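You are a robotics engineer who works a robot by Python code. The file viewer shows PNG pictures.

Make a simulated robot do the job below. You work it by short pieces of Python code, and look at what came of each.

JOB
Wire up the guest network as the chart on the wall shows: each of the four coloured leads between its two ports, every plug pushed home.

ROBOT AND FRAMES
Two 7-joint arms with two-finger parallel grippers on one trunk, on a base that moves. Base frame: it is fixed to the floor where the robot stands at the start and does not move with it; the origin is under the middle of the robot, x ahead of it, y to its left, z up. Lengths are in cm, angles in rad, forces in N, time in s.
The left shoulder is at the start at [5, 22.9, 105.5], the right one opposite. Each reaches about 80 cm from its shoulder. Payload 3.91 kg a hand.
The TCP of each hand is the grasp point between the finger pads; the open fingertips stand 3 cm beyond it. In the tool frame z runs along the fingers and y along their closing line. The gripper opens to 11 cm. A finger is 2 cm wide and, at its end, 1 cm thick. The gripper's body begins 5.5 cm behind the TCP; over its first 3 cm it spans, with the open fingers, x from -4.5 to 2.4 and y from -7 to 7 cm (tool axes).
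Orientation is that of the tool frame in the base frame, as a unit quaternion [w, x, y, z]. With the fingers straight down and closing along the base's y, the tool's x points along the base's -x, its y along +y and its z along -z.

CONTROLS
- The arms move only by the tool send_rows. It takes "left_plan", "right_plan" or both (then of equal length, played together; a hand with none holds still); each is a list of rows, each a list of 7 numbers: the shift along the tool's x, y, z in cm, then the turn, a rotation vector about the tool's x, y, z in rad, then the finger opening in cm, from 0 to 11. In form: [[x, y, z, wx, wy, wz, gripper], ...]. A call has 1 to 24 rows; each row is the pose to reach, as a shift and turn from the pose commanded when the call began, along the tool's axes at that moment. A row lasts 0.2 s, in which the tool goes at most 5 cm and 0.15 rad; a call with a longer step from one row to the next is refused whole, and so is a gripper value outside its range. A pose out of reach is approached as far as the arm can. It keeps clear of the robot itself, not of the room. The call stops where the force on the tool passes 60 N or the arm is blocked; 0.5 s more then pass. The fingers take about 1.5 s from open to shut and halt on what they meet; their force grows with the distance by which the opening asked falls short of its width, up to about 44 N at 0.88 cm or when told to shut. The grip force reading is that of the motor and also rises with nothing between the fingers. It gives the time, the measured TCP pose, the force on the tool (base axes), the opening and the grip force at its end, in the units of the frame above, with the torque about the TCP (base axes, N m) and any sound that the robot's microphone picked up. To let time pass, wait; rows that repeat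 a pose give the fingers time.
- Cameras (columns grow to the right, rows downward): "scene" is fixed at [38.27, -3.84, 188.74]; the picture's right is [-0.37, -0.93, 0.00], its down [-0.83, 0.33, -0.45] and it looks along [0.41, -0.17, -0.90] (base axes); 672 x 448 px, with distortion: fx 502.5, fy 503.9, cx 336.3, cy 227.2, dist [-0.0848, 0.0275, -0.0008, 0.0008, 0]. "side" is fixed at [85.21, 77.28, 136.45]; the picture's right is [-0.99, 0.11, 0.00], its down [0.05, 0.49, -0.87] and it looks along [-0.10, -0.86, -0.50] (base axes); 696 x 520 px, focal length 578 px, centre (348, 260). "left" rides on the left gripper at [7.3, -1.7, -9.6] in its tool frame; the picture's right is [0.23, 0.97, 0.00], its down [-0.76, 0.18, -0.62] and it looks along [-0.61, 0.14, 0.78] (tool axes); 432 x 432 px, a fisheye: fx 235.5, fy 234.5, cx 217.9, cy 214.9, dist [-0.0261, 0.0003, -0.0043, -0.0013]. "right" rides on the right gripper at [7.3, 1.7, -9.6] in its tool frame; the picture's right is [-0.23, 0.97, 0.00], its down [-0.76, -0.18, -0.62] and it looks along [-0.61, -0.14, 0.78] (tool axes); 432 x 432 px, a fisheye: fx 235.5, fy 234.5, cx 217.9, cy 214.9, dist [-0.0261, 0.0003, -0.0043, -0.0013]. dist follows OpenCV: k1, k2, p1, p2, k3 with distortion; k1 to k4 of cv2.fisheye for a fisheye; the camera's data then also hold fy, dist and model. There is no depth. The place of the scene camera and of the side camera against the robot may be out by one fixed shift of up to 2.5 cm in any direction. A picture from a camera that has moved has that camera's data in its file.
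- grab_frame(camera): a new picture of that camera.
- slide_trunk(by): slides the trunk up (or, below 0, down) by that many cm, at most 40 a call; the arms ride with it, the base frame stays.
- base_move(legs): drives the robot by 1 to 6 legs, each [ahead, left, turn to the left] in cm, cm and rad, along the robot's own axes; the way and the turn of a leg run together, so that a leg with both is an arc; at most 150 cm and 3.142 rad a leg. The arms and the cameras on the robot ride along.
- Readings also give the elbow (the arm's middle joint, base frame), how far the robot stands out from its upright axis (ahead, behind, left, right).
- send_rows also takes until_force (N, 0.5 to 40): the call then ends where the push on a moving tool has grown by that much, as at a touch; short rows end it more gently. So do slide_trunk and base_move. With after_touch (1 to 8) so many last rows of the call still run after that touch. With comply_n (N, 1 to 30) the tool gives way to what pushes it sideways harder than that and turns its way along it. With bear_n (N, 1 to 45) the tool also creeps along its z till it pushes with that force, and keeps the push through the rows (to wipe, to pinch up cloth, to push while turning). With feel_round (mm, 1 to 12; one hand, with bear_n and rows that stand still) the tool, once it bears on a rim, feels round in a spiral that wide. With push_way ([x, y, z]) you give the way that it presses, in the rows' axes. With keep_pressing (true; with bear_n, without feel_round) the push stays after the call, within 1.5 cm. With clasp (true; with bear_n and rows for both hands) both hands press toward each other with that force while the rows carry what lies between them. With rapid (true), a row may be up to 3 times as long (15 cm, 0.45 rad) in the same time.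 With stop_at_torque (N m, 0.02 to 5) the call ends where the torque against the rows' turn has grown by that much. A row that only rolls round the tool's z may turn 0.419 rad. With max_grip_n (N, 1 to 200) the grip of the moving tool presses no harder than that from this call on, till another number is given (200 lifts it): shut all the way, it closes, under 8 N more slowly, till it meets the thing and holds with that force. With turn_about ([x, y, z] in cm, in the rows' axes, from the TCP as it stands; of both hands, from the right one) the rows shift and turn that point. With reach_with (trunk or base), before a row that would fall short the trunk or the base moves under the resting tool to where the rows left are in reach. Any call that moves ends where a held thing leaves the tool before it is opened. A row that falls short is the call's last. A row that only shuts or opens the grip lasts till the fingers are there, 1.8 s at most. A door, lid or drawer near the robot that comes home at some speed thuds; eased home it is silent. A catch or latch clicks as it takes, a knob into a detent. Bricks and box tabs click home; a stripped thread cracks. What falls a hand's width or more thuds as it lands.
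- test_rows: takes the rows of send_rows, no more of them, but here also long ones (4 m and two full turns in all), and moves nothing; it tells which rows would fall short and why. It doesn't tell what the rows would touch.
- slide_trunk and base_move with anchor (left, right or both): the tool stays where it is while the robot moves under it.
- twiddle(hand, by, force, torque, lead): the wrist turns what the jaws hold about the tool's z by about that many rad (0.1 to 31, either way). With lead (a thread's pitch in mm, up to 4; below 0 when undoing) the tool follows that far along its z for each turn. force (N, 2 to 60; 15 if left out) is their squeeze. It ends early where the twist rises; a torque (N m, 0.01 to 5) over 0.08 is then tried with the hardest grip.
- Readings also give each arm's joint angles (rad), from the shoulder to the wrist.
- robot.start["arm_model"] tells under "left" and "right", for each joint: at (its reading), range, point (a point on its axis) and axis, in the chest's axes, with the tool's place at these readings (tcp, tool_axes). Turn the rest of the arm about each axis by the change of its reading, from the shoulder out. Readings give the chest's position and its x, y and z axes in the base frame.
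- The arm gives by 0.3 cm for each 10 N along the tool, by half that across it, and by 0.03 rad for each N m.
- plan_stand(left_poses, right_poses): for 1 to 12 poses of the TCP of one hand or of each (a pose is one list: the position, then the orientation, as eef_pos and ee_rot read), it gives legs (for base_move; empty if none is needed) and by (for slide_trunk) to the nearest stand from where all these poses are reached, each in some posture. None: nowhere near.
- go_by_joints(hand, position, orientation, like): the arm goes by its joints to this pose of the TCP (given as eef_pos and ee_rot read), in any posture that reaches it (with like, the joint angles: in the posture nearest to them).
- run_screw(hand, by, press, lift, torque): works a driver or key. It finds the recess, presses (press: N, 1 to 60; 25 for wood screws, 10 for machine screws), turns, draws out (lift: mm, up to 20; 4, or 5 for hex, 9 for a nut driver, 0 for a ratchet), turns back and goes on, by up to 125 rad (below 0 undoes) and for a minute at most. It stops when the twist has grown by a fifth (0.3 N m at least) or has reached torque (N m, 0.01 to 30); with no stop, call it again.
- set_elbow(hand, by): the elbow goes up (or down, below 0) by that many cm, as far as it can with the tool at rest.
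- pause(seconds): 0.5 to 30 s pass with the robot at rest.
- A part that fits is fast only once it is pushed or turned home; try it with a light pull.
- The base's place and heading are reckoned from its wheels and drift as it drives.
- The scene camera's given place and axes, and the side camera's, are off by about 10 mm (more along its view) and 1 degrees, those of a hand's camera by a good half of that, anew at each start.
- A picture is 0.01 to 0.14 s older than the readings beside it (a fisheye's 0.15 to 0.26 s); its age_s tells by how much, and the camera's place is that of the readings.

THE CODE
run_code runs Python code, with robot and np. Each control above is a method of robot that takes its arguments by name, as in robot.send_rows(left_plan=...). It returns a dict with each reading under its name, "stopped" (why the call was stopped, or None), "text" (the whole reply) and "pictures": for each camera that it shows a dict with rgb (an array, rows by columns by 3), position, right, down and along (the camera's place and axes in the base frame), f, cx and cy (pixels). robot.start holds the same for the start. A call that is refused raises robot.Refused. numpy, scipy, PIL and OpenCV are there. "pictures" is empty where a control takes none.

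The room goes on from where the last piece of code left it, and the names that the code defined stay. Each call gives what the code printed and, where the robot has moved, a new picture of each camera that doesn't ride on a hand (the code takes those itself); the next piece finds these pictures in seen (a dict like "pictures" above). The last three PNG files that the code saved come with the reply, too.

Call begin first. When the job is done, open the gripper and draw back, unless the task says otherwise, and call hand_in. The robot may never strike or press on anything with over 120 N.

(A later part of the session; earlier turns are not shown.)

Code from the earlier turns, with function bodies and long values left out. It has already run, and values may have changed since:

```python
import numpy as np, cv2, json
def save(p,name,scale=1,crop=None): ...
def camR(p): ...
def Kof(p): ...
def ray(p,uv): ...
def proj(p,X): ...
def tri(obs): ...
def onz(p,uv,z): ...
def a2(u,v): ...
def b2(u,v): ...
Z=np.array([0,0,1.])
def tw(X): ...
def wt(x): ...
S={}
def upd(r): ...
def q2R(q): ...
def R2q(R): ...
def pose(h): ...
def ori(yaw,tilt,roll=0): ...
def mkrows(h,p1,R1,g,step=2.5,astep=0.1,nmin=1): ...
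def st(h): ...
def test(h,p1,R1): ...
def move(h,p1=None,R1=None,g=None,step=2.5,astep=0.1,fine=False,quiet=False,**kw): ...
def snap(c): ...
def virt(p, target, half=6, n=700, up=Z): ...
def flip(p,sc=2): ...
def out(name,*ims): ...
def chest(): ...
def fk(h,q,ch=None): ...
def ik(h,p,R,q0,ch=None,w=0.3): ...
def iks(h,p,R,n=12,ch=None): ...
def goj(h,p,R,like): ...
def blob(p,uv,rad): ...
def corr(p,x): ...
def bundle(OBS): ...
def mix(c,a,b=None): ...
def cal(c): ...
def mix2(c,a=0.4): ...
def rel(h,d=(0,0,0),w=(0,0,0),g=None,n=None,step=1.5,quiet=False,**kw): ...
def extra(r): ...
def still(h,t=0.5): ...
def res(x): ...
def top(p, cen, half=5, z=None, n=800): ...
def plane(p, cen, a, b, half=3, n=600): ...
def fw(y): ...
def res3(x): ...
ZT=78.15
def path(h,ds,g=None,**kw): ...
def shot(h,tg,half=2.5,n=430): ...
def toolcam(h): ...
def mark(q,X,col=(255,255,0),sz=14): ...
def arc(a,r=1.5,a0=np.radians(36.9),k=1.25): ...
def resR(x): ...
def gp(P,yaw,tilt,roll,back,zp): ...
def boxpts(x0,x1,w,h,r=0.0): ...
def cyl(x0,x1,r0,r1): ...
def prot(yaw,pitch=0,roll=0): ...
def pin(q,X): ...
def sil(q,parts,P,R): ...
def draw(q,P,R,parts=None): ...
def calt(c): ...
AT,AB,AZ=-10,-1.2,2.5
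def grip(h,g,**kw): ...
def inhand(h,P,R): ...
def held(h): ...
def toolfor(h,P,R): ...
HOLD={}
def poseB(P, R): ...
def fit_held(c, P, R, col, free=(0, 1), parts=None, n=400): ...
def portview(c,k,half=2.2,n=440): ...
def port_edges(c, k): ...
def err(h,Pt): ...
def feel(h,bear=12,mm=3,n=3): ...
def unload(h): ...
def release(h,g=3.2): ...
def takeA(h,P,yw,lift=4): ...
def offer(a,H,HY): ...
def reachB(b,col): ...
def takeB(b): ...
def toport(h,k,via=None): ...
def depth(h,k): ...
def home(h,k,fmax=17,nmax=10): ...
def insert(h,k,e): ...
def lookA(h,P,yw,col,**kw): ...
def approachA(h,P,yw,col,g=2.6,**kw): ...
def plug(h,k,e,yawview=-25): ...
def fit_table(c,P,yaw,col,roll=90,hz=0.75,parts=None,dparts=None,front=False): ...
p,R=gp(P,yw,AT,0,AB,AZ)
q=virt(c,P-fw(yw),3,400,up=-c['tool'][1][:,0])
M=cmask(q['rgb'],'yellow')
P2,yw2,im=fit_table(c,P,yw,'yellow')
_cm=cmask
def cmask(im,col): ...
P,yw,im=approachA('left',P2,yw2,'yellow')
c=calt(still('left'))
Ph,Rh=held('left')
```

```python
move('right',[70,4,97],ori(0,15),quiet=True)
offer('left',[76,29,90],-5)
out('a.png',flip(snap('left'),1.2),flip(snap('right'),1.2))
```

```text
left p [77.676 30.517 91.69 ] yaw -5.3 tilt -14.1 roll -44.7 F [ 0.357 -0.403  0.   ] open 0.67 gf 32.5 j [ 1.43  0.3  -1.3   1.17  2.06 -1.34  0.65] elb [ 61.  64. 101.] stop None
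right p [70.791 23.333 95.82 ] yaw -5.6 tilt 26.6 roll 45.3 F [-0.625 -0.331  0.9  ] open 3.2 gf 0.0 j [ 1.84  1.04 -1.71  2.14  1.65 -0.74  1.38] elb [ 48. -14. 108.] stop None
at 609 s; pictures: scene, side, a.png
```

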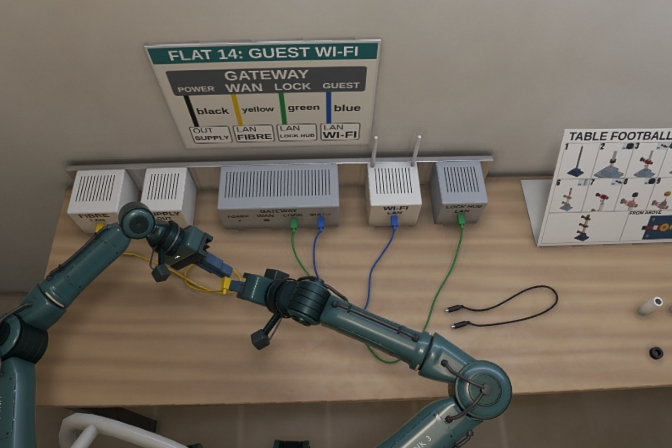

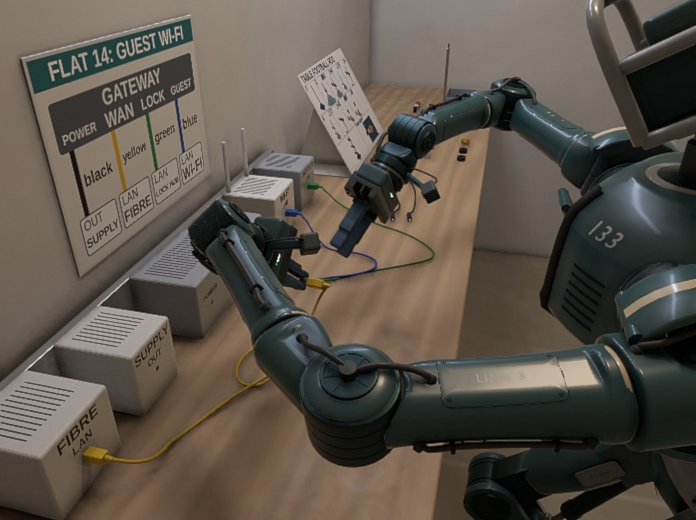

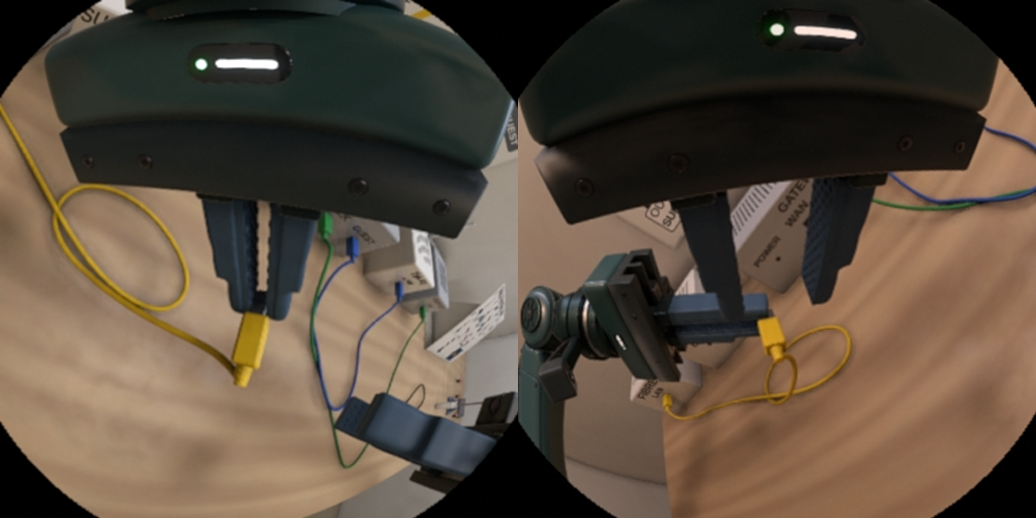

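```python
im2=reachB('right','yellow');out('a.png',im2)
```

```text
fit shift [-0.088 -0.074] cost 0.20
fit shift [0.013 0.02 ] cost 0.24
to go [-0.046 -0.148 -0.016]
fit shift [0.025 0.021] cost 0.23
to go [0.008 0.014 0.012]
at 615 s; pictures: scene, side, a.png
```

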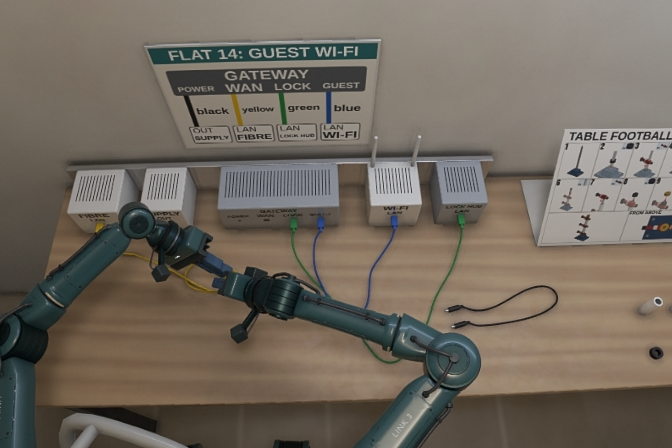

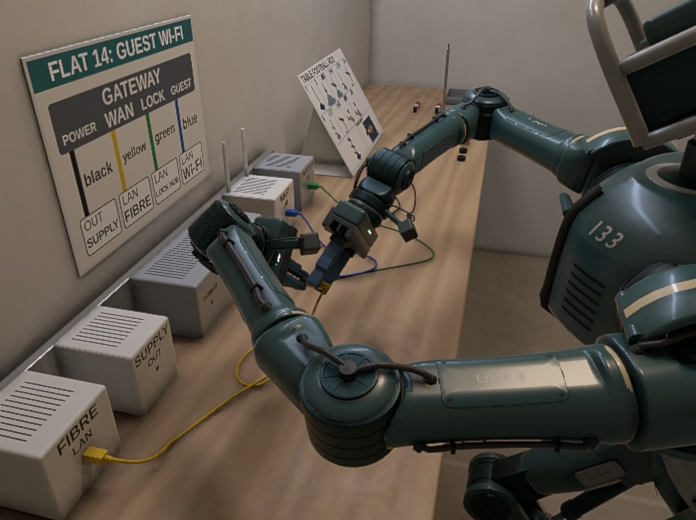

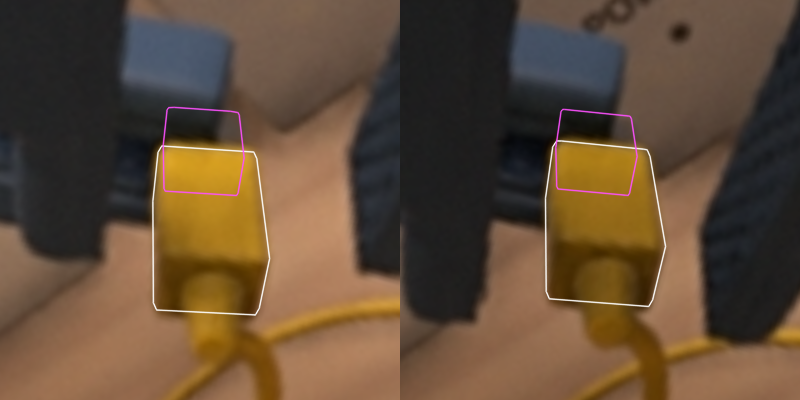

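```python
im=takeB('right')
move('left',[74,48,97],ori(0,0,-15),quiet=True);move('left',[70,58,97],ori(0,10),quiet=True)
e,im2=toport('right','wan',[77,23,87]);out('a.png',im,im2)
```

```text
right p [73.416 27.763 91.18 ] yaw -5.2 tilt 27.1 roll 45.1 F [-0.617 -0.647  0.2  ] open 1.9 gf 0.0 j [ 1.74  0.86 -1.75  2.05  1.44 -0.65  1.52] elb [ 52. -11. 107.] stop None
right p [73.416 27.763 91.18 ] yaw -5.2 tilt 27.1 roll 45.1 F [ 0.64  -0.301 -0.1  ] open 1.34 gf 44.3 j [ 1.74  0.86 -1.75  2.05  1.44 -0.65  1.52] elb [ 52. -11. 107.] stop None
left p [77.688 30.542 91.7  ] yaw -5.3 tilt -14.1 roll -44.8 F [-0.391  0.497  1.2  ] open 2.41 gf 0.0 j [ 1.47  0.3  -1.34  1.17  2.1  -1.33  0.65] elb [ 61.  64. 101.] stop None
right p [87.251 22.271 84.51 ] yaw -1.1 tilt 20.1 roll -0.2 F [-0.41  -0.041  0.5  ] open 1.34 gf 44.1 j [ 1.74  0.38 -1.91  1.29  1.51 -1.14  0.97] elb [ 60.   2. 108.] stop None
port offset left -0.28 top 0.07 bottom 0.07
tip to port (fwd,left,up) [ 1.93  -0.748  0.183] ypr [ 0.2 -0.  -0.1]
at 630 s; pictures: scene, side, a.png
```

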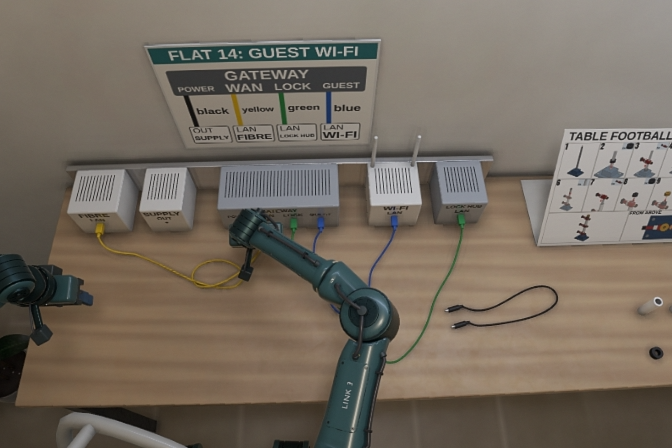

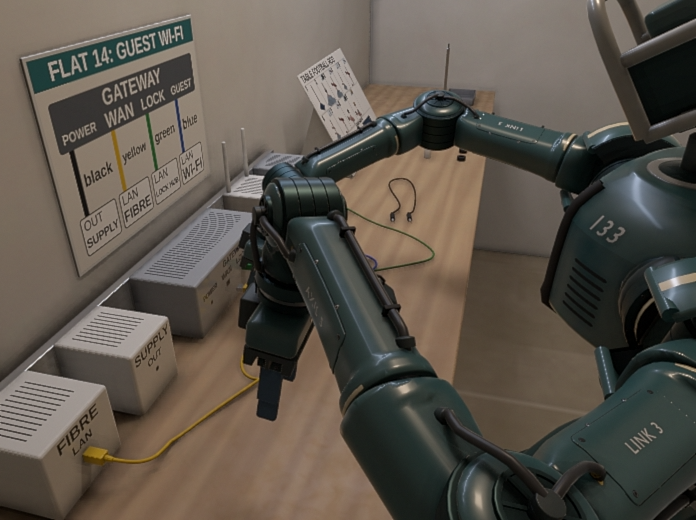

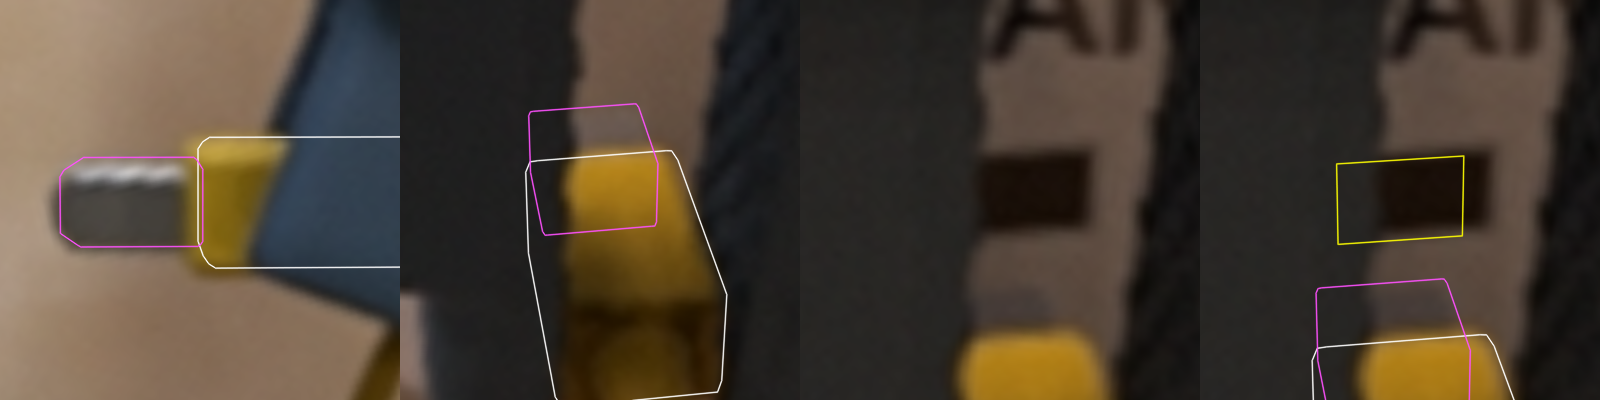

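```python
e[2]-=0.03
print(plug('right','wan',e,yawview=-25))
```

```text
>> the right tool went since the first touch: [0.78, -0.55, 0.3]
   >> stopped in row 3 (right hand): it sank and bears again, or is held from two sides; the commanded pose is now the measured one
right p [90.281 21.5   84.92 ] yaw -0.7 tilt 17.1 roll 0.0 F [-4.607 -0.488  1.1  ] open 1.34 gf 44.2 j [ 1.7   0.3  -1.86  1.05  1.59 -1.2   0.78] elb [ 61.   4. 107.] stop stopped in row 3 (right hand): it sank and bears again, or is held from two sides; the commanded pose is now the measured one
depth 1.03
  depth 1.03 F [-5.8 -0.5  1.4]
  depth 1.03 F [-9.7 -1.2  1.3]
  depth 1.04 F [-11.2  -1.1   2.4]
  depth 1.15 F [-9.2 -0.   0.1]
   >> heard: snap
  depth 1.27 F [-9.9 -0.3  1.2]
  depth 1.37 F [-13.9  -2.2   2.4]
  depth 1.37 F [-14.2  -1.4   2.1]
  depth 1.37 F [-16.5  -0.2   1.1]
  depth 1.37 F [-21.9  -0.8   1. ]
tip to port (fwd,left,up) [-1.368  0.27  -0.164] ypr [ 0.3  3.9 -0.2]
F before opening [-6.157  0.868 -0.3  ]
right p [90.631 21.414 84.98 ] yaw -0.9 tilt 17.1 roll 0.1 F [0.726 0.049 0.4  ] open 3.16 gf 0.1 j [ 1.69  0.3  -1.84  1.02  1.59 -1.2   0.76] elb [ 61.   4. 107.] stop None
right p [89.507 21.466 89.17 ] yaw -0.9 tilt 17.2 roll 0.1 F [-0.357  0.403 -0.2  ] open 3.16 gf 0.1 j [ 1.76  0.34 -1.81  1.1   1.6  -1.28  0.79] elb [ 60.   3. 109.] stop None
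True
at 653 s; pictures: scene, side, a.png
```

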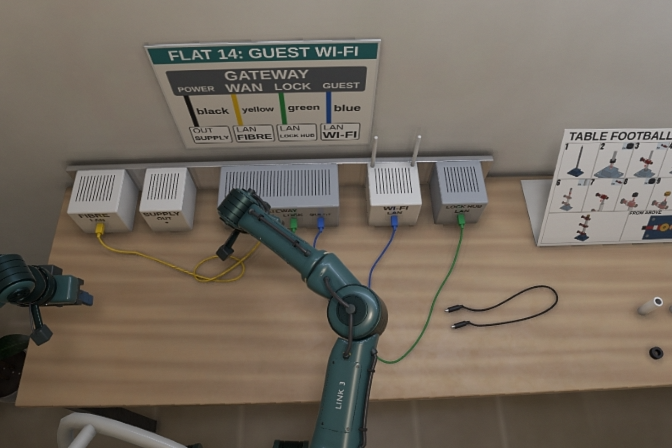

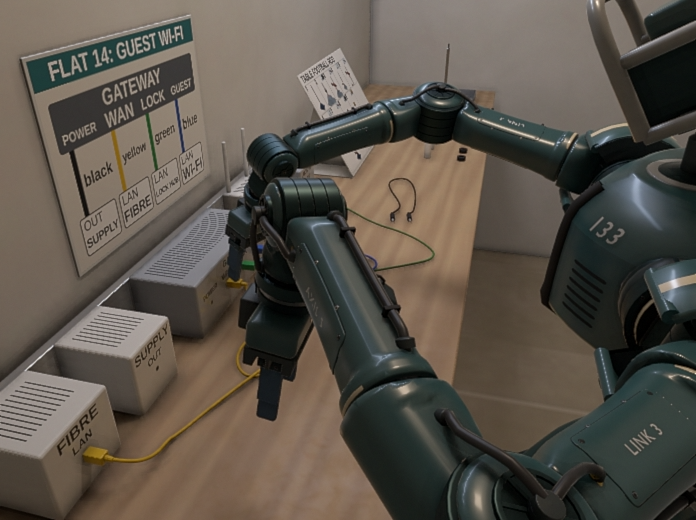

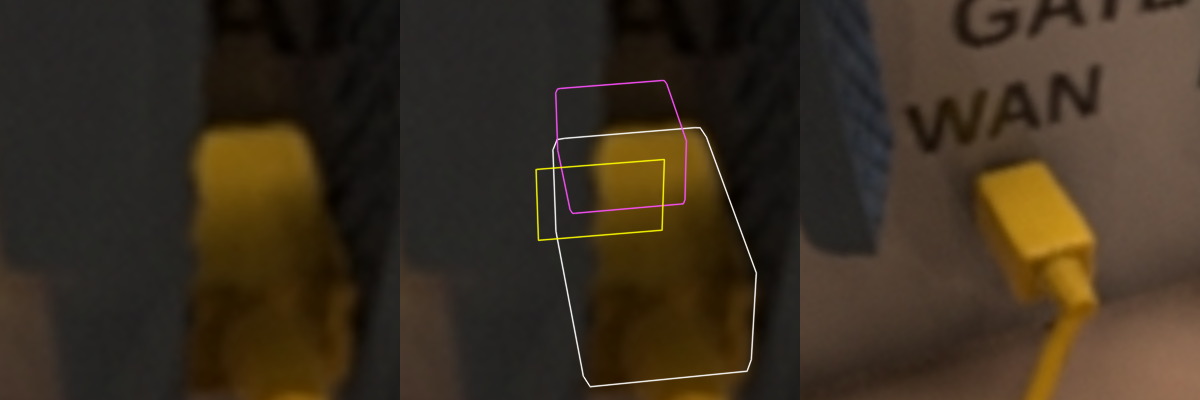

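```python
move('right',[70,12,98],ori(0,15),g=3.2,quiet=True)
move('left',[68,54,99],ori(0,10),quiet=True)
r=upd(robot.base_move(legs=[[0,-32,0]]));extra(r);print(chest())
move('right',[71,-21,90],ori(60,5),quiet=True)
move('right',[68,-17,85],ori(105,0),g=9)
KV=[cal(still('right'))]
out('a.png',flip(KV[0],700/432),top(KV[0],[69.5,-21.5,ZT+0.45],4.5,n=700))
```

```text
(array([ 25.691,   2.023, 103.83 ]), array([[ 1.   ,  0.004, -0.   ],
       [-0.004,  1.   , -0.   ],
       [ 0.   ,  0.001,  1.   ]]))
right p [ 67.966 -17.067  84.98 ] yaw 104.8 tilt 0.4 roll -0.2 F [ 0.674 -0.395 -0.3  ] open 8.99 gf 0.1 j [ 1.81  0.83 -1.86  1.95  1.69 -1.41 -0.74] elb [ 53. -42. 108.] stop None
at 664 s; pictures: scene, side, a.png
```

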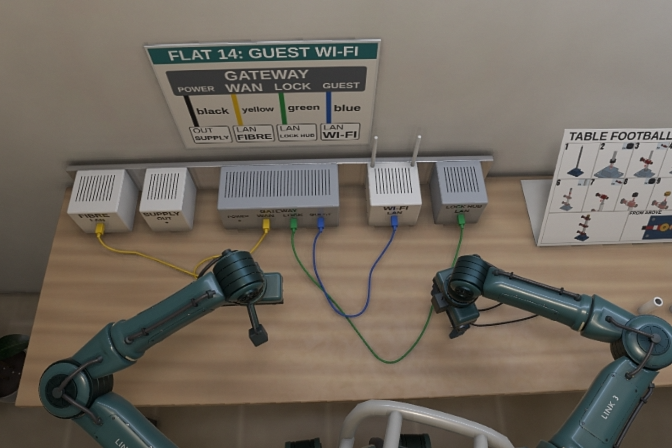

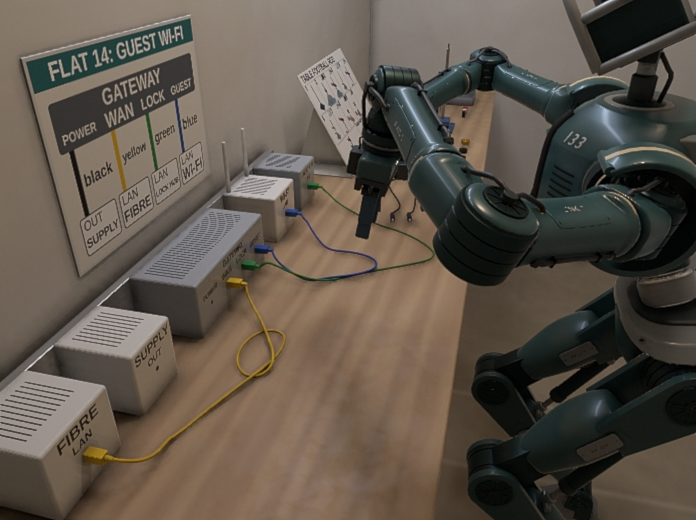

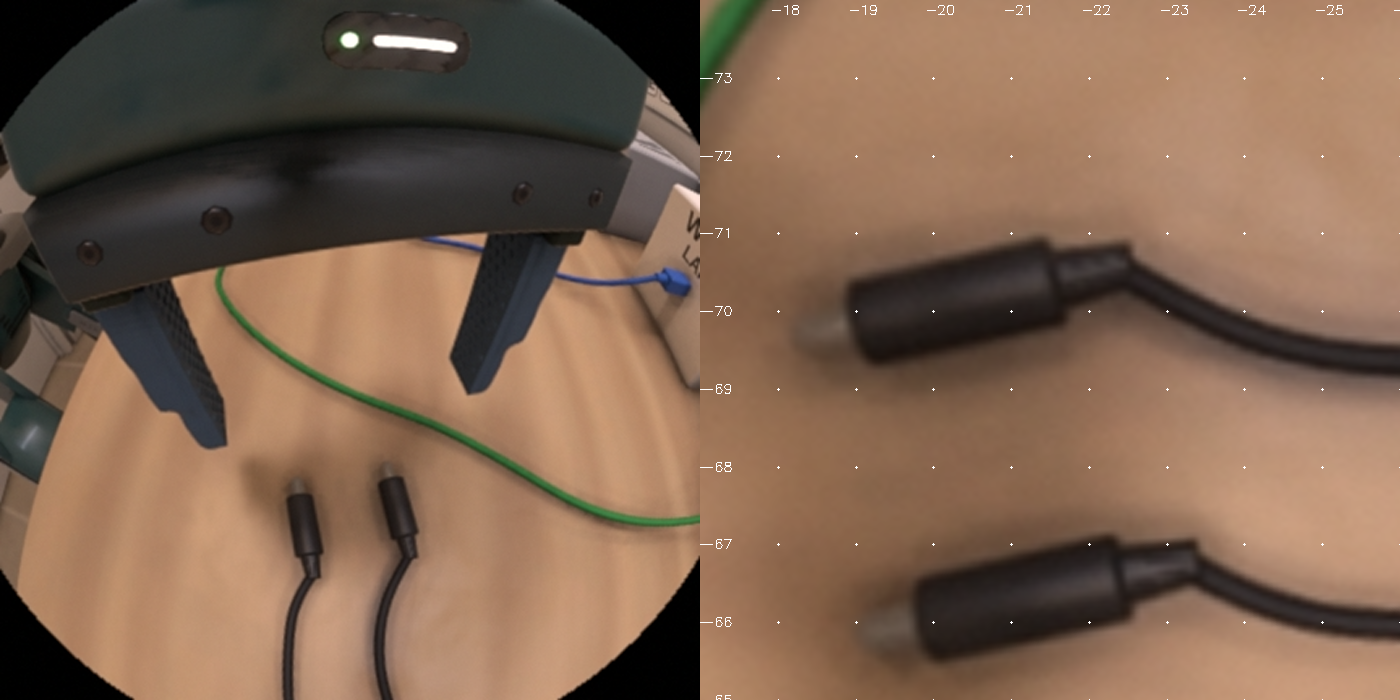

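```python
KB=cyl(-2.55,0,0.53,0.53);KR=cyl(-3.45,-2.55,0.22,0.33);KN=cyl(0,0.9,0.275,0.275)
_cm2=cmask
def cmask(im,col):
    if col!='black':return _cm2(im,col)
    f=cv2.GaussianBlur(im.astype(np.float32),(0,0),1.5)[...,0];m=np.percentile(f,65)
    return np.clip((0.5*m-f)/(0.15*m)+0.5,0,1)
kw=dict(roll=0,hz=0.53,parts=[KB,KR],dparts=[KB,KN])
P2,y2,i2=fit_table(KV[0],[66.05,-19.95],102,'black',**kw);P1,y1,i1=fit_table(KV[0],[69.9,-19.1],102,'black',**kw);out('a.png',i2,i1)
cp,cR=chest()
for dv in(0,-8,-14,-20):
    print(dv,ik('left',*gp(P2,y2,10,0,1.45,2.7),np.array([1.6,0.1,-1.7,1.3,1.7,-1.3,2.7]),ch=(cp+[0,dv,0],cR)))
```

```text
plug [ 66.034 -19.925  78.68 ] yaw 102.8 cost 0.11
plug [ 69.809 -19.112  78.68 ] yaw 101.8 cost 0.12
0 (array([ 1.422, -0.401, -1.484,  0.897,  1.403, -1.666,  3.002]), np.float64(7.011848755061402), np.float64(1.1102230246251565e-16), array([58.215, 10.837, 99.707]))
-8 (array([ 1.823, -0.401, -2.075,  1.005,  2.136, -1.377,  3.002]), np.float64(2.158160984673446), np.float64(5.551115123125783e-17), array([ 57.954,   3.063, 109.661]))
-14 (array([ 2.055, -0.365, -2.303,  1.283,  2.39 , -1.146,  3.002]), np.float64(0.015011082445687439), np.float64(4.440892098500626e-16), array([ 56.53 ,  -1.659, 115.697]))
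-20 (array([ 2.123, -0.217, -2.344,  1.506,  2.347, -1.048,  3.002]), np.float64(0.011781035207749), np.float64(4.440892098500626e-16), array([ 57.012,  -3.287, 118.167]))
at 664 s; pictures: a.png
```

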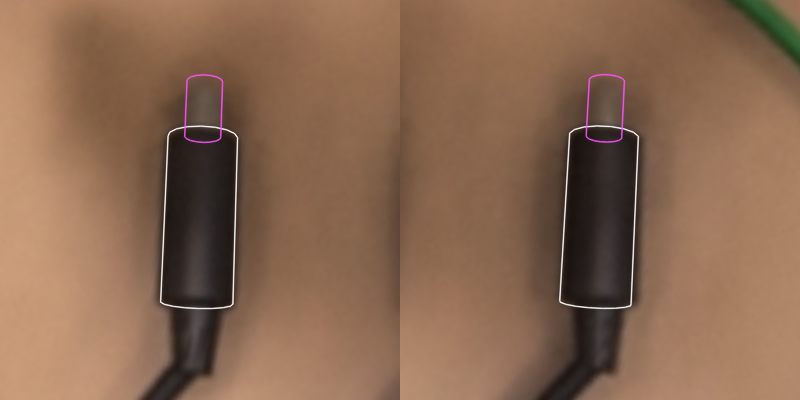

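```python
KT,KBK,KZ=10,1.5,2.7
def pickK(h,P,yw):
    p,R=gp(P,yw,KT,0,KBK,KZ)
    t=test(h,p+Z*2,R);assert 'every row' in t,t
    move(h,p+Z*3.5,R,g=3.4,step=1.5,quiet=True);move(h,p+Z*1.5,R,step=1,quiet=True)
    c=calt(still(h));P,yw,im=fit_table(c,P,yw,'black',**kw);p,R=gp(P,yw,KT,0,KBK,KZ)
    move(h,p+Z*0.3,R,step=0.5,quiet=True)
    r=rel(h,-Z*0.8,n=8,until_force=2.5,quiet=True)
    c=calt(still(h));P,yw,im=fit_table(c,P,yw,'black',**kw);p,R=gp(P,yw,KT,0,KBK,KZ)
    d=p-pose(h)[0];print('off (fwd,left,up)',np.round([d@fw(yw),d@fw(yw+90),d[2]],2),'F',tw(S[h+'_force']))
    HOLD[h]=(inhand(h,P,np.eye(3))[0]*[1,0,1],ori(0,KT).T);print(HOLD[h][0])
    grip(h,1.6);grip(h,0,max_grip_n=200);assert 0.8<S[h+'_opening']<1.15
    rel(h,Z*3,step=0.8,quiet=True)
    c=calt(still(h));Ph,Rh=held(h)
    return np.hstack([im,draw(virt(c,Ph,3,400,up=-c['tool'][1][:,0]),Ph,Rh,[KB,KN])])
im=pickK('right',P2,y2);out('a.png',im)
move('right',*toolfor('right',[60,-23,81.5],prot(65)),step=1,astep=0.08,quiet=True)
move('right',*toolfor('right',[62,-20.5,81],prot(30)),step=1,astep=0.08)
```

```text
plug [ 65.98  -19.919  78.68 ] yaw 102.2 cost 0.08
   >> stopped in row 7 (right hand): the force on the tool changed by as much as was asked; the commanded pose now lies on the row's line, as far along as the tool got
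plug [ 66.066 -19.9    78.68 ] yaw 102.6 cost 0.11
off (fwd,left,up) [-0.06 -0.07  0.18] F [-0.275 -0.418  1.2  ]
[-1.445 -0.     2.778]
right p [ 66.409 -21.782  81.16 ] yaw 102.3 tilt 10.1 roll 0.3 F [0.625 0.331 0.3  ] open 1.58 gf 0.0 j [ 1.68  1.06 -1.85  1.97  1.69 -1.27 -0.92] elb [ 47. -47. 106.] stop None
right p [ 66.409 -21.782  81.15 ] yaw 102.3 tilt 10.1 roll 0.2 F [0.591 0.425 0.5  ] open 1.05 gf 44.3 j [ 1.68  1.06 -1.85  1.97  1.69 -1.27 -0.92] elb [ 47. -47. 106.] stop None
right p [ 60.245 -21.395  83.67 ] yaw 29.5 tilt 10.3 roll 0.2 F [-1.17   0.004  0.1  ] open 1.02 gf 44.3 j [ 1.66  1.22 -1.78  2.36  1.4  -1.32  0.64] elb [ 43. -49. 106.] stop None
at 678 s; pictures: scene, side, a.png
```

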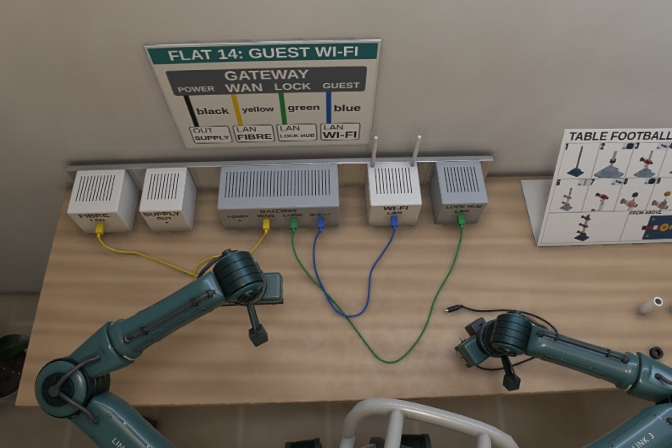

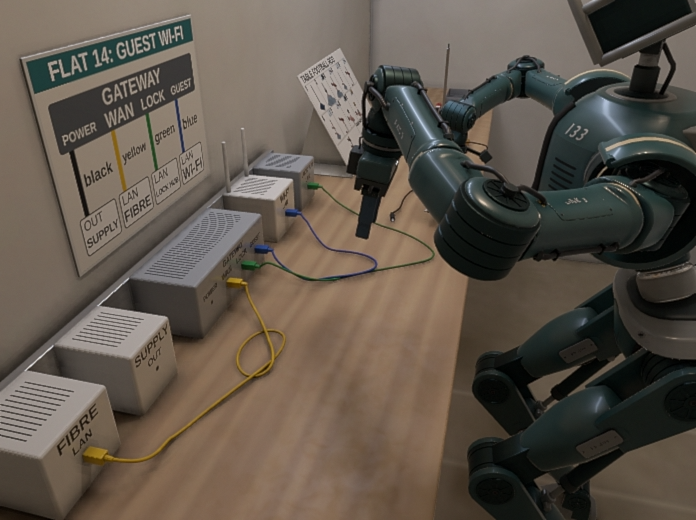

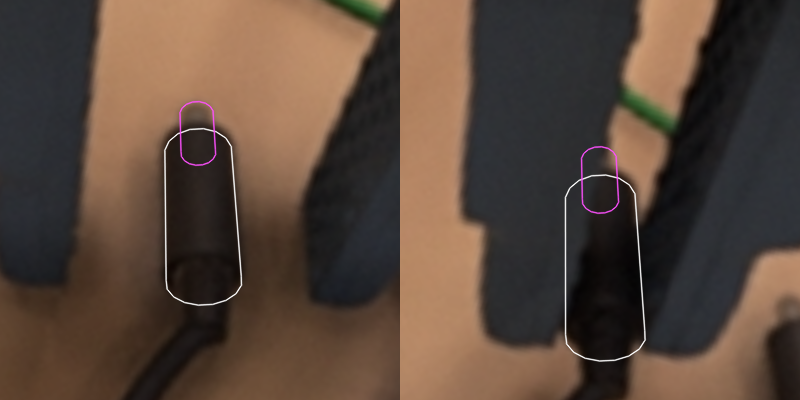

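```python
rel('right',-Z*3,n=15,until_force=2.5);grip('right',3)
rel('right',Z*8,step=1.5,quiet=True);move('right',[70,-38,98],ori(60,10))
P=np.array([62,-20.5,ZT+.53]);p,R=gp(P,30,KT,0,KBK,KZ)
move('left',[62,0,94],ori(15,10),g=4,quiet=True)
print(test('left',p+Z*4,R));move('left',p+Z*4,R)
c=calt(still('left'));P,yw,im=fit_table(c,P,30,'black',**kw);out('a.png',im,flip(c,400/432))
```

```text
>> stopped in row 14 (right hand): the force on the tool changed by as much as was asked; the commanded pose now lies on the row's line, as far along as the tool got
right p [ 60.315 -21.412  81.15 ] yaw 29.6 tilt 10.3 roll 0.2 F [-0.121 -0.256  0.9  ] open 1.01 gf 43.9 j [ 1.6   1.21 -1.81  2.35  1.32 -1.27  0.65] elb [ 43. -49. 105.] stop stopped in row 14 (right hand): the force on the tool changed by as much as was asked; the commanded pose now lies on the row's line, as far along as the tool got
right p [ 60.311 -21.403  81.16 ] yaw 29.6 tilt 10.3 roll 0.2 F [-0.794  0.14   0.3  ] open 3.05 gf 0.0 j [ 1.6   1.21 -1.81  2.35  1.32 -1.27  0.65] elb [ 43. -49. 105.] stop None
right p [ 70.127 -38.     98.   ] yaw 60.1 tilt 10.1 roll 0.1 F [-0.019 -0.538  0.6  ] open 3.05 gf 0.0 j [ 1.82  1.27 -1.52  1.65  1.78 -1.72 -0.63] elb [ 41. -50. 108.] stop None
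left hand would fall short: row 3 (row 3: joint 2 at its end (1 is at the shoulder); short by 3.6 cm and 0.035 rad; no clear posture reaches the last pose from here; it does with the base -7.1 cm ahead and -7.1 to the left; it does with the tool turned by [-0.262, -0.052, -0.052] rad about the base axes; with reach_with the robot looks for a place from which the rows are in reach)
   >> left hand out of reach, approached as far as the arm can: row 9 (row 9: joint 2 at its end (1 is at the shoulder); short by 1.6 cm and 0.017 rad)
left p [ 60.375 -18.033  87.12 ] yaw 27.3 tilt 10.0 roll -0.4 F [-0.305  0.847 -0.7  ] open 3.99 gf 0.0 j [ 1.66 -0.41 -1.62  1.26  1.52 -1.6   2.15] elb [ 58.  11. 108.] stop None
plug [ 61.593 -19.507  78.68 ] yaw 46.1 cost 0.26
at 691 s; pictures: scene, side, a.png
```

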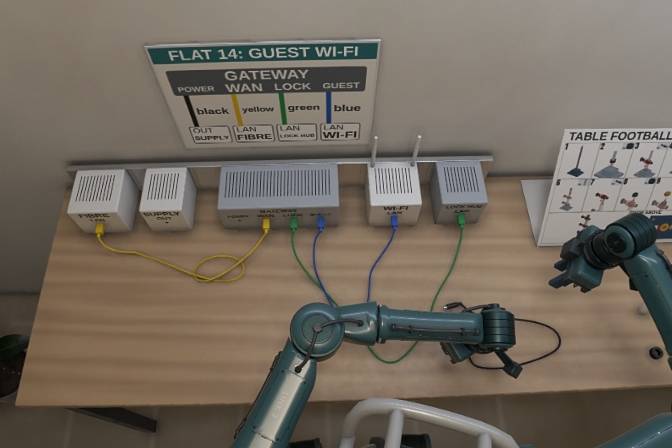

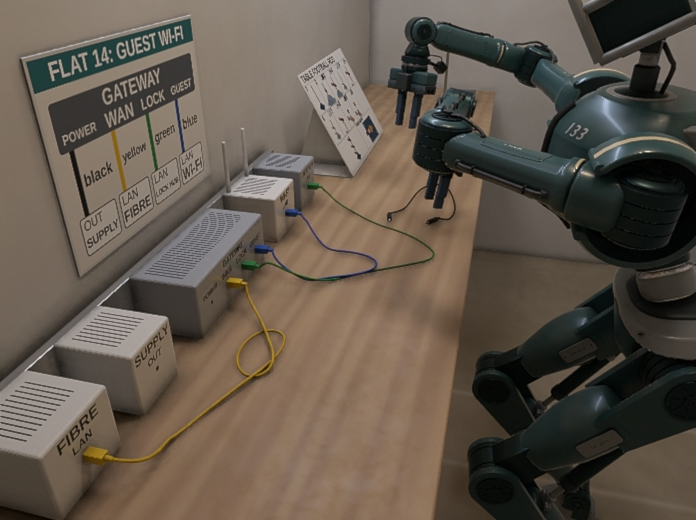

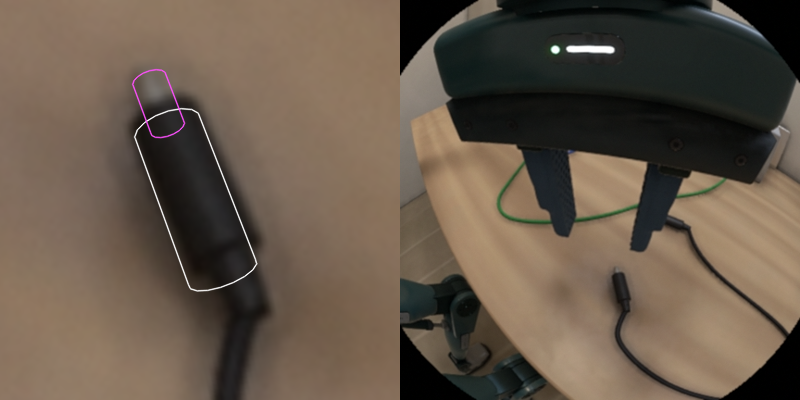

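```python
def cmask(im,col):
    if col!='black':return _cm2(im,col)
    f=cv2.GaussianBlur(im.astype(np.float32),(0,0),1.5);rb=f[...,0]-f[...,2];m=np.percentile(rb,65);r=f[...,0];mr=np.percentile(r,65)
    return np.minimum(np.clip((0.3*m-rb)/(0.15*m)+0.5,0,1),np.clip((0.55*mr-r)/(0.15*mr)+0.5,0,1))
move('left',[62,-10,90],ori(40,10),quiet=True);move('right',[70,-33,98],ori(60,10),quiet=True)
r=upd(robot.base_move(legs=[[0,-9,0]]));extra(r);print(chest()[0])
p,R=gp(P,yw,KT,0,KBK,KZ);t=test('left',p+Z*3,R);print(t)
move('left',p+Z*3,R)
c=calt(still('left'));P,yw,im=fit_table(c,P,yw,'black',**kw)
q=virt(c,P-fw(yw),3,400,up=-c['tool'][1][:,0]);out('a.png',im,np.dstack([cmask(q['rgb'],'black')*255]*3).astype(np.uint8))
```

```text
[ 25.622  -7.034 105.   ]
every row is in reach
left p [ 60.228 -20.965  84.21 ] yaw 45.9 tilt 9.8 roll 0.1 F [-0.32  -1.178  0.2  ] open 3.99 gf 0.2 j [ 1.59 -0.24 -1.65  1.48  1.5  -1.63  2.53] elb [ 60.   6. 105.] stop None
plug [ 61.713 -19.421  78.68 ] yaw 48.6 cost 0.09
at 696 s; pictures: scene, side, a.png
```

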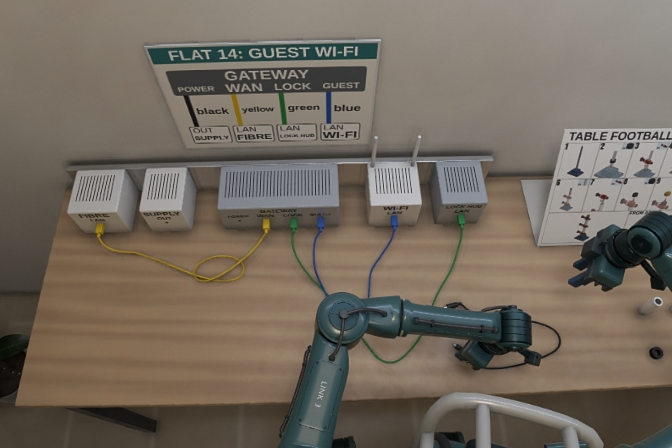

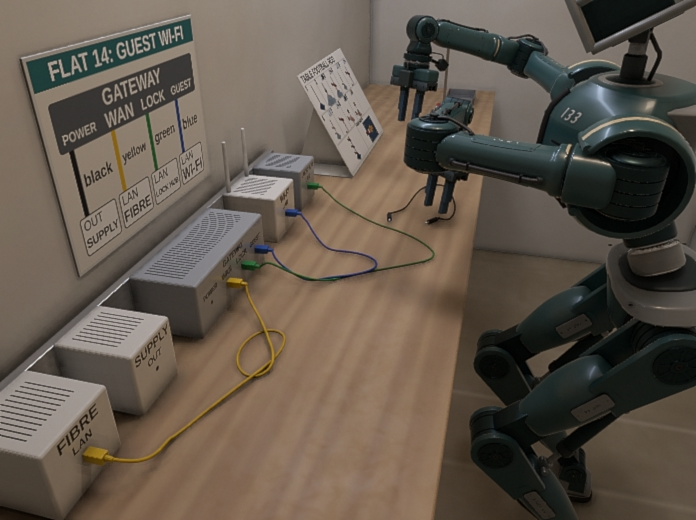

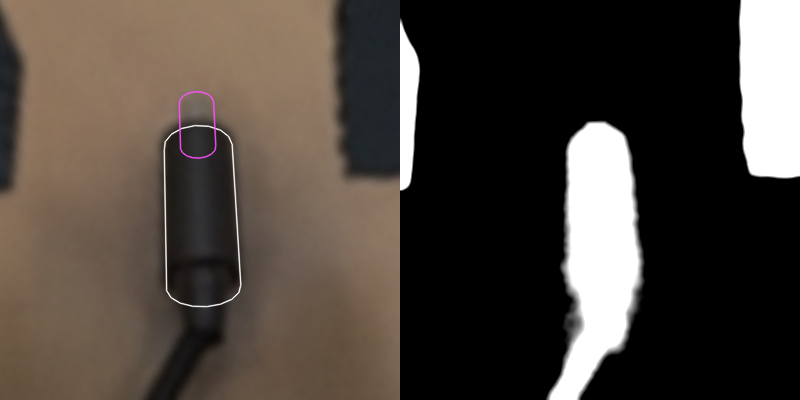

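```python
im=pickK('left',P,yw)
move('left',*toolfor('left',[63,-8,85],prot(45)),step=1,astep=0.08,quiet=True)
move('left',*toolfor('left',[65,3,88],prot(15)),step=1,astep=0.08)
move('right',[69,-25,91],ori(80,10),g=5,quiet=True);move('right',[69,-21,86],ori(80,10))
c=calt(still('right'));out('a.png',im,flip(c,400/432),top(c,[69,-20,ZT+0.5],5,n=400))
```

```text
plug [ 61.621 -19.423  78.68 ] yaw 47.7 cost 0.12
   >> stopped in row 8 (left hand): the force on the tool changed by as much as was asked; the commanded pose now lies on the row's line, as far along as the tool got
plug [ 61.526 -19.35   78.68 ] yaw 48.0 cost 0.23
off (fwd,left,up) [-0.06  0.08  0.19] F [-0.041  0.41   0.6  ]
[-1.441  0.     2.771]
left p [ 60.247 -20.81   81.14 ] yaw 47.9 tilt 10.2 roll 0.3 F [-0.365  0.719  0.3  ] open 1.58 gf 0.0 j [ 1.55 -0.25 -1.72  1.46  1.47 -1.58  2.56] elb [ 60.   6. 104.] stop None
left p [ 60.307 -20.83   81.18 ] yaw 47.9 tilt 10.2 roll 0.3 F [-0.102  0.282  0.2  ] open 1.05 gf 43.8 j [ 1.55 -0.25 -1.71  1.46  1.47 -1.58  2.56] elb [ 61.   6. 104.] stop None
left p [63.01   2.564 90.4  ] yaw 15.3 tilt 10.3 roll -0.1 F [ 0.053  0.444 -0.3  ] open 1.05 gf 44.6 j [ 1.68  0.6  -1.56  2.15  1.52 -1.63  1.82] elb [ 57.  32. 108.] stop None
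right p [ 69.058 -21.169  86.31 ] yaw 80.3 tilt 10.2 roll 0.2 F [ 0.222 -0.026 -0.2  ] open 5.03 gf 0.0 j [ 1.62  0.79 -1.64  1.91  1.64 -1.35 -0.29] elb [ 54. -50. 106.] stop None
at 714 s; pictures: scene, side, a.png
```

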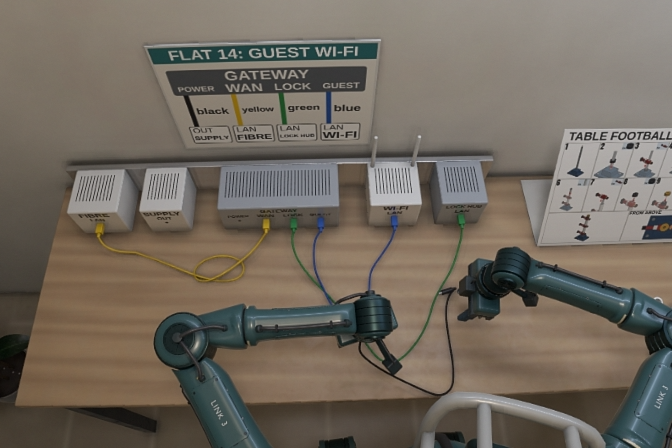

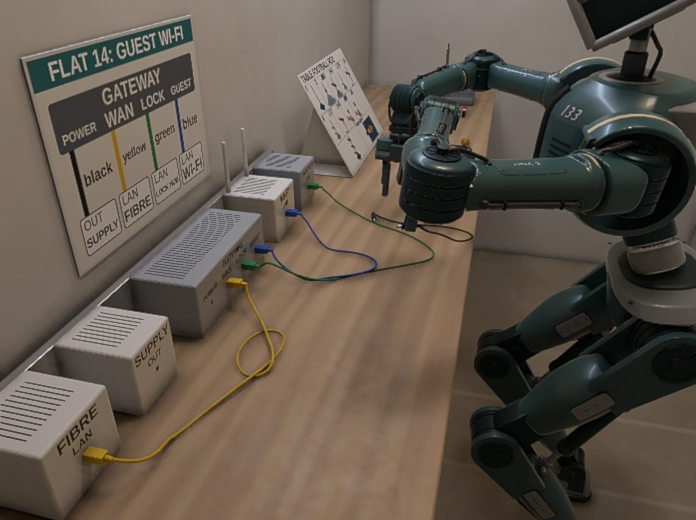

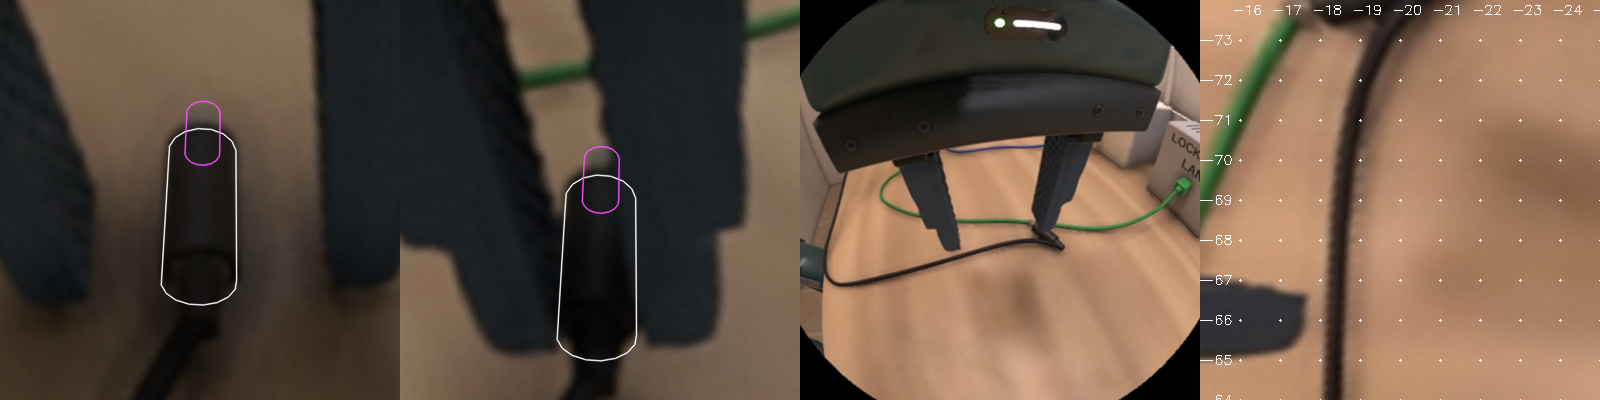

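```python
move('right',[71,-13,87],ori(110,0),g=8)
c=calt(still('right'));out('a.png',flip(c,600/432),top(c,[73,-19,ZT+0.5],5,n=600))
```

```text
right p [ 71.082 -13.173  87.03 ] yaw 109.8 tilt 0.0 roll 0.0 F [ 0.324 -0.309  0.2  ] open 8.02 gf 0.0 j [ 1.67  0.42 -1.67  1.67  1.65 -1.5  -0.67] elb [ 60. -41. 108.] stop None
at 717 s; pictures: scene, side, a.png
```

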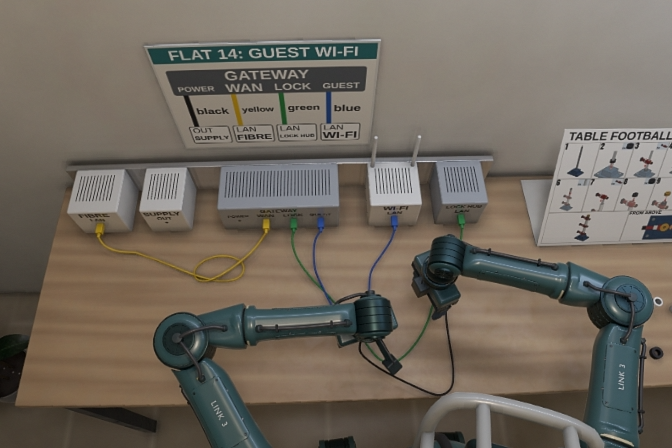

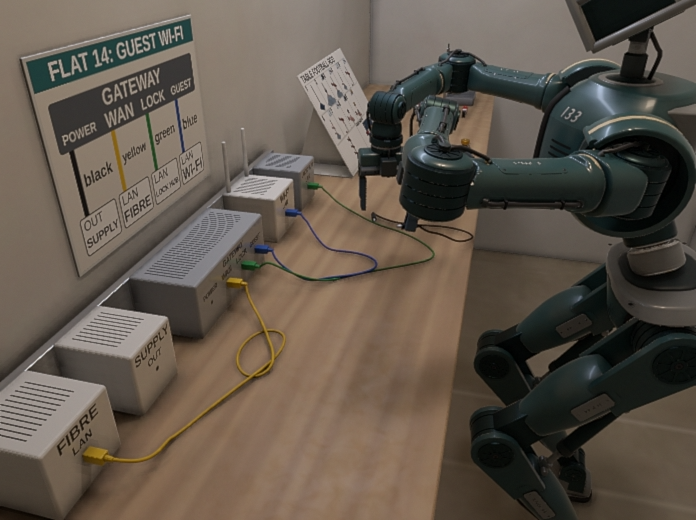

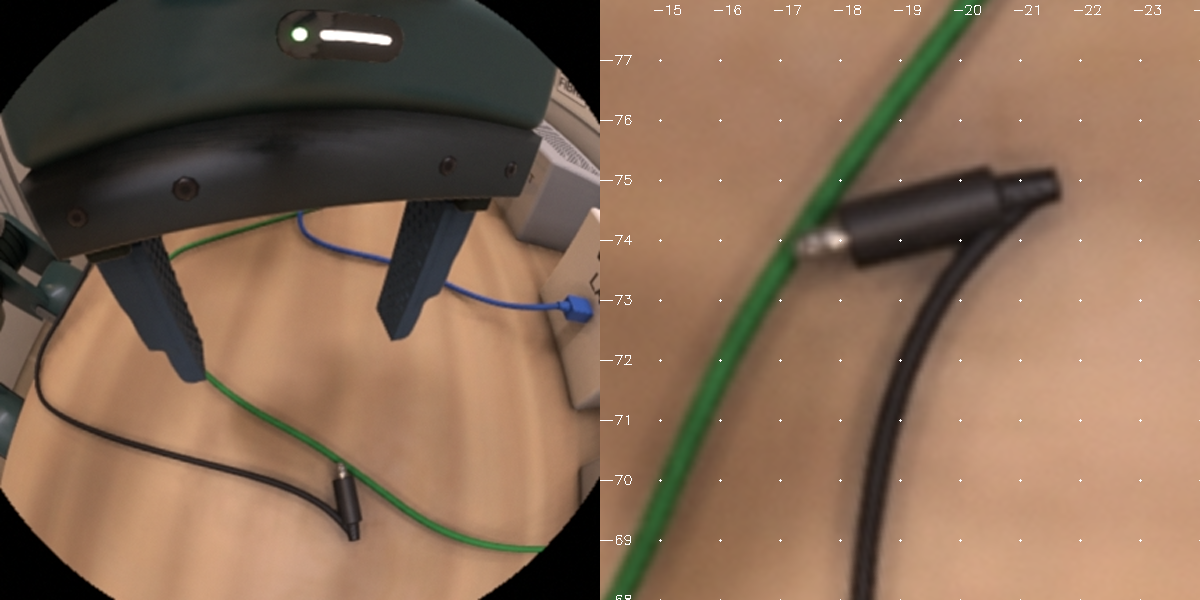

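```python
move('right',[69,-20,87],ori(50,0),quiet=True)
move('right',[68.5,-18.45,84],ori(-5,0),g=2.4,fine=True)
rel('right',-Z*3.2,n=14,until_force=2.5)
grip('right',0.1)
rel('right',Z*0.5,quiet=True)
rel('right',[-5,-11,0],w=[0,0,45],step=0.7)
rel('right',-Z*0.4,quiet=True);grip('right',2.4)
rel('right',Z*4,quiet=True)
move('right',[71,-22,87],ori(55,0),g=8)
c=calt(still('right'));out('a.png',flip(c,600/432),top(c,[68,-24,ZT+0.5],6,n=600))
```

```text
right p [ 68.647 -18.341  84.04 ] yaw -4.7 tilt 0.3 roll 0.3 F [-0.357  0.403  0.7  ] open 2.41 gf 0.2 j [ 1.62  0.6  -1.73  1.86  1.57 -1.43  1.33] elb [ 57. -46. 107.] stop None
   >> stopped in row 14 (right hand): the force on the tool changed by as much as was asked; the commanded pose now lies on the row's line, as far along as the tool got
right p [ 68.533 -18.467  81.   ] yaw -4.7 tilt 0.3 roll 0.2 F [ 0.068 -0.188  0.5  ] open 2.41 gf 0.1 j [ 1.56  0.6  -1.77  1.84  1.51 -1.37  1.33] elb [ 57. -46. 106.] stop stopped in row 14 (right hand): the force on the tool changed by as much as was asked; the commanded pose now lies on the row's line, as far along as the tool got
right p [ 68.533 -18.467  81.   ] yaw -4.7 tilt 0.3 roll 0.2 F [0.847 0.305 0.   ] open 0.28 gf 44.1 j [ 1.56  0.6  -1.77  1.84  1.51 -1.37  1.33] elb [ 57. -46. 106.] stop None
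right p [ 63.45  -29.509  81.64 ] yaw 40.3 tilt 0.0 roll 0.2 F [-0.369 -0.452 -0.1  ] open 0.28 gf 43.8 j [ 1.6   1.   -1.81  2.11  1.47 -1.37  0.41] elb [ 49. -55. 107.] stop None
right p [ 63.399 -29.368  81.14 ] yaw 40.3 tilt -0.1 roll 0.2 F [1.054 0.91  0.   ] open 2.4 gf 0.1 j [ 1.58  1.   -1.82  2.11  1.46 -1.36  0.41] elb [ 49. -55. 106.] stop None
right p [ 71.06  -22.096  87.15 ] yaw 54.9 tilt 0.0 roll -0.3 F [-0.546  0.335 -0.1  ] open 8.04 gf 0.1 j [ 1.67  0.68 -1.72  1.8   1.62 -1.47  0.15] elb [ 56. -48. 109.] stop None
at 736 s; pictures: scene, side, a.png
```

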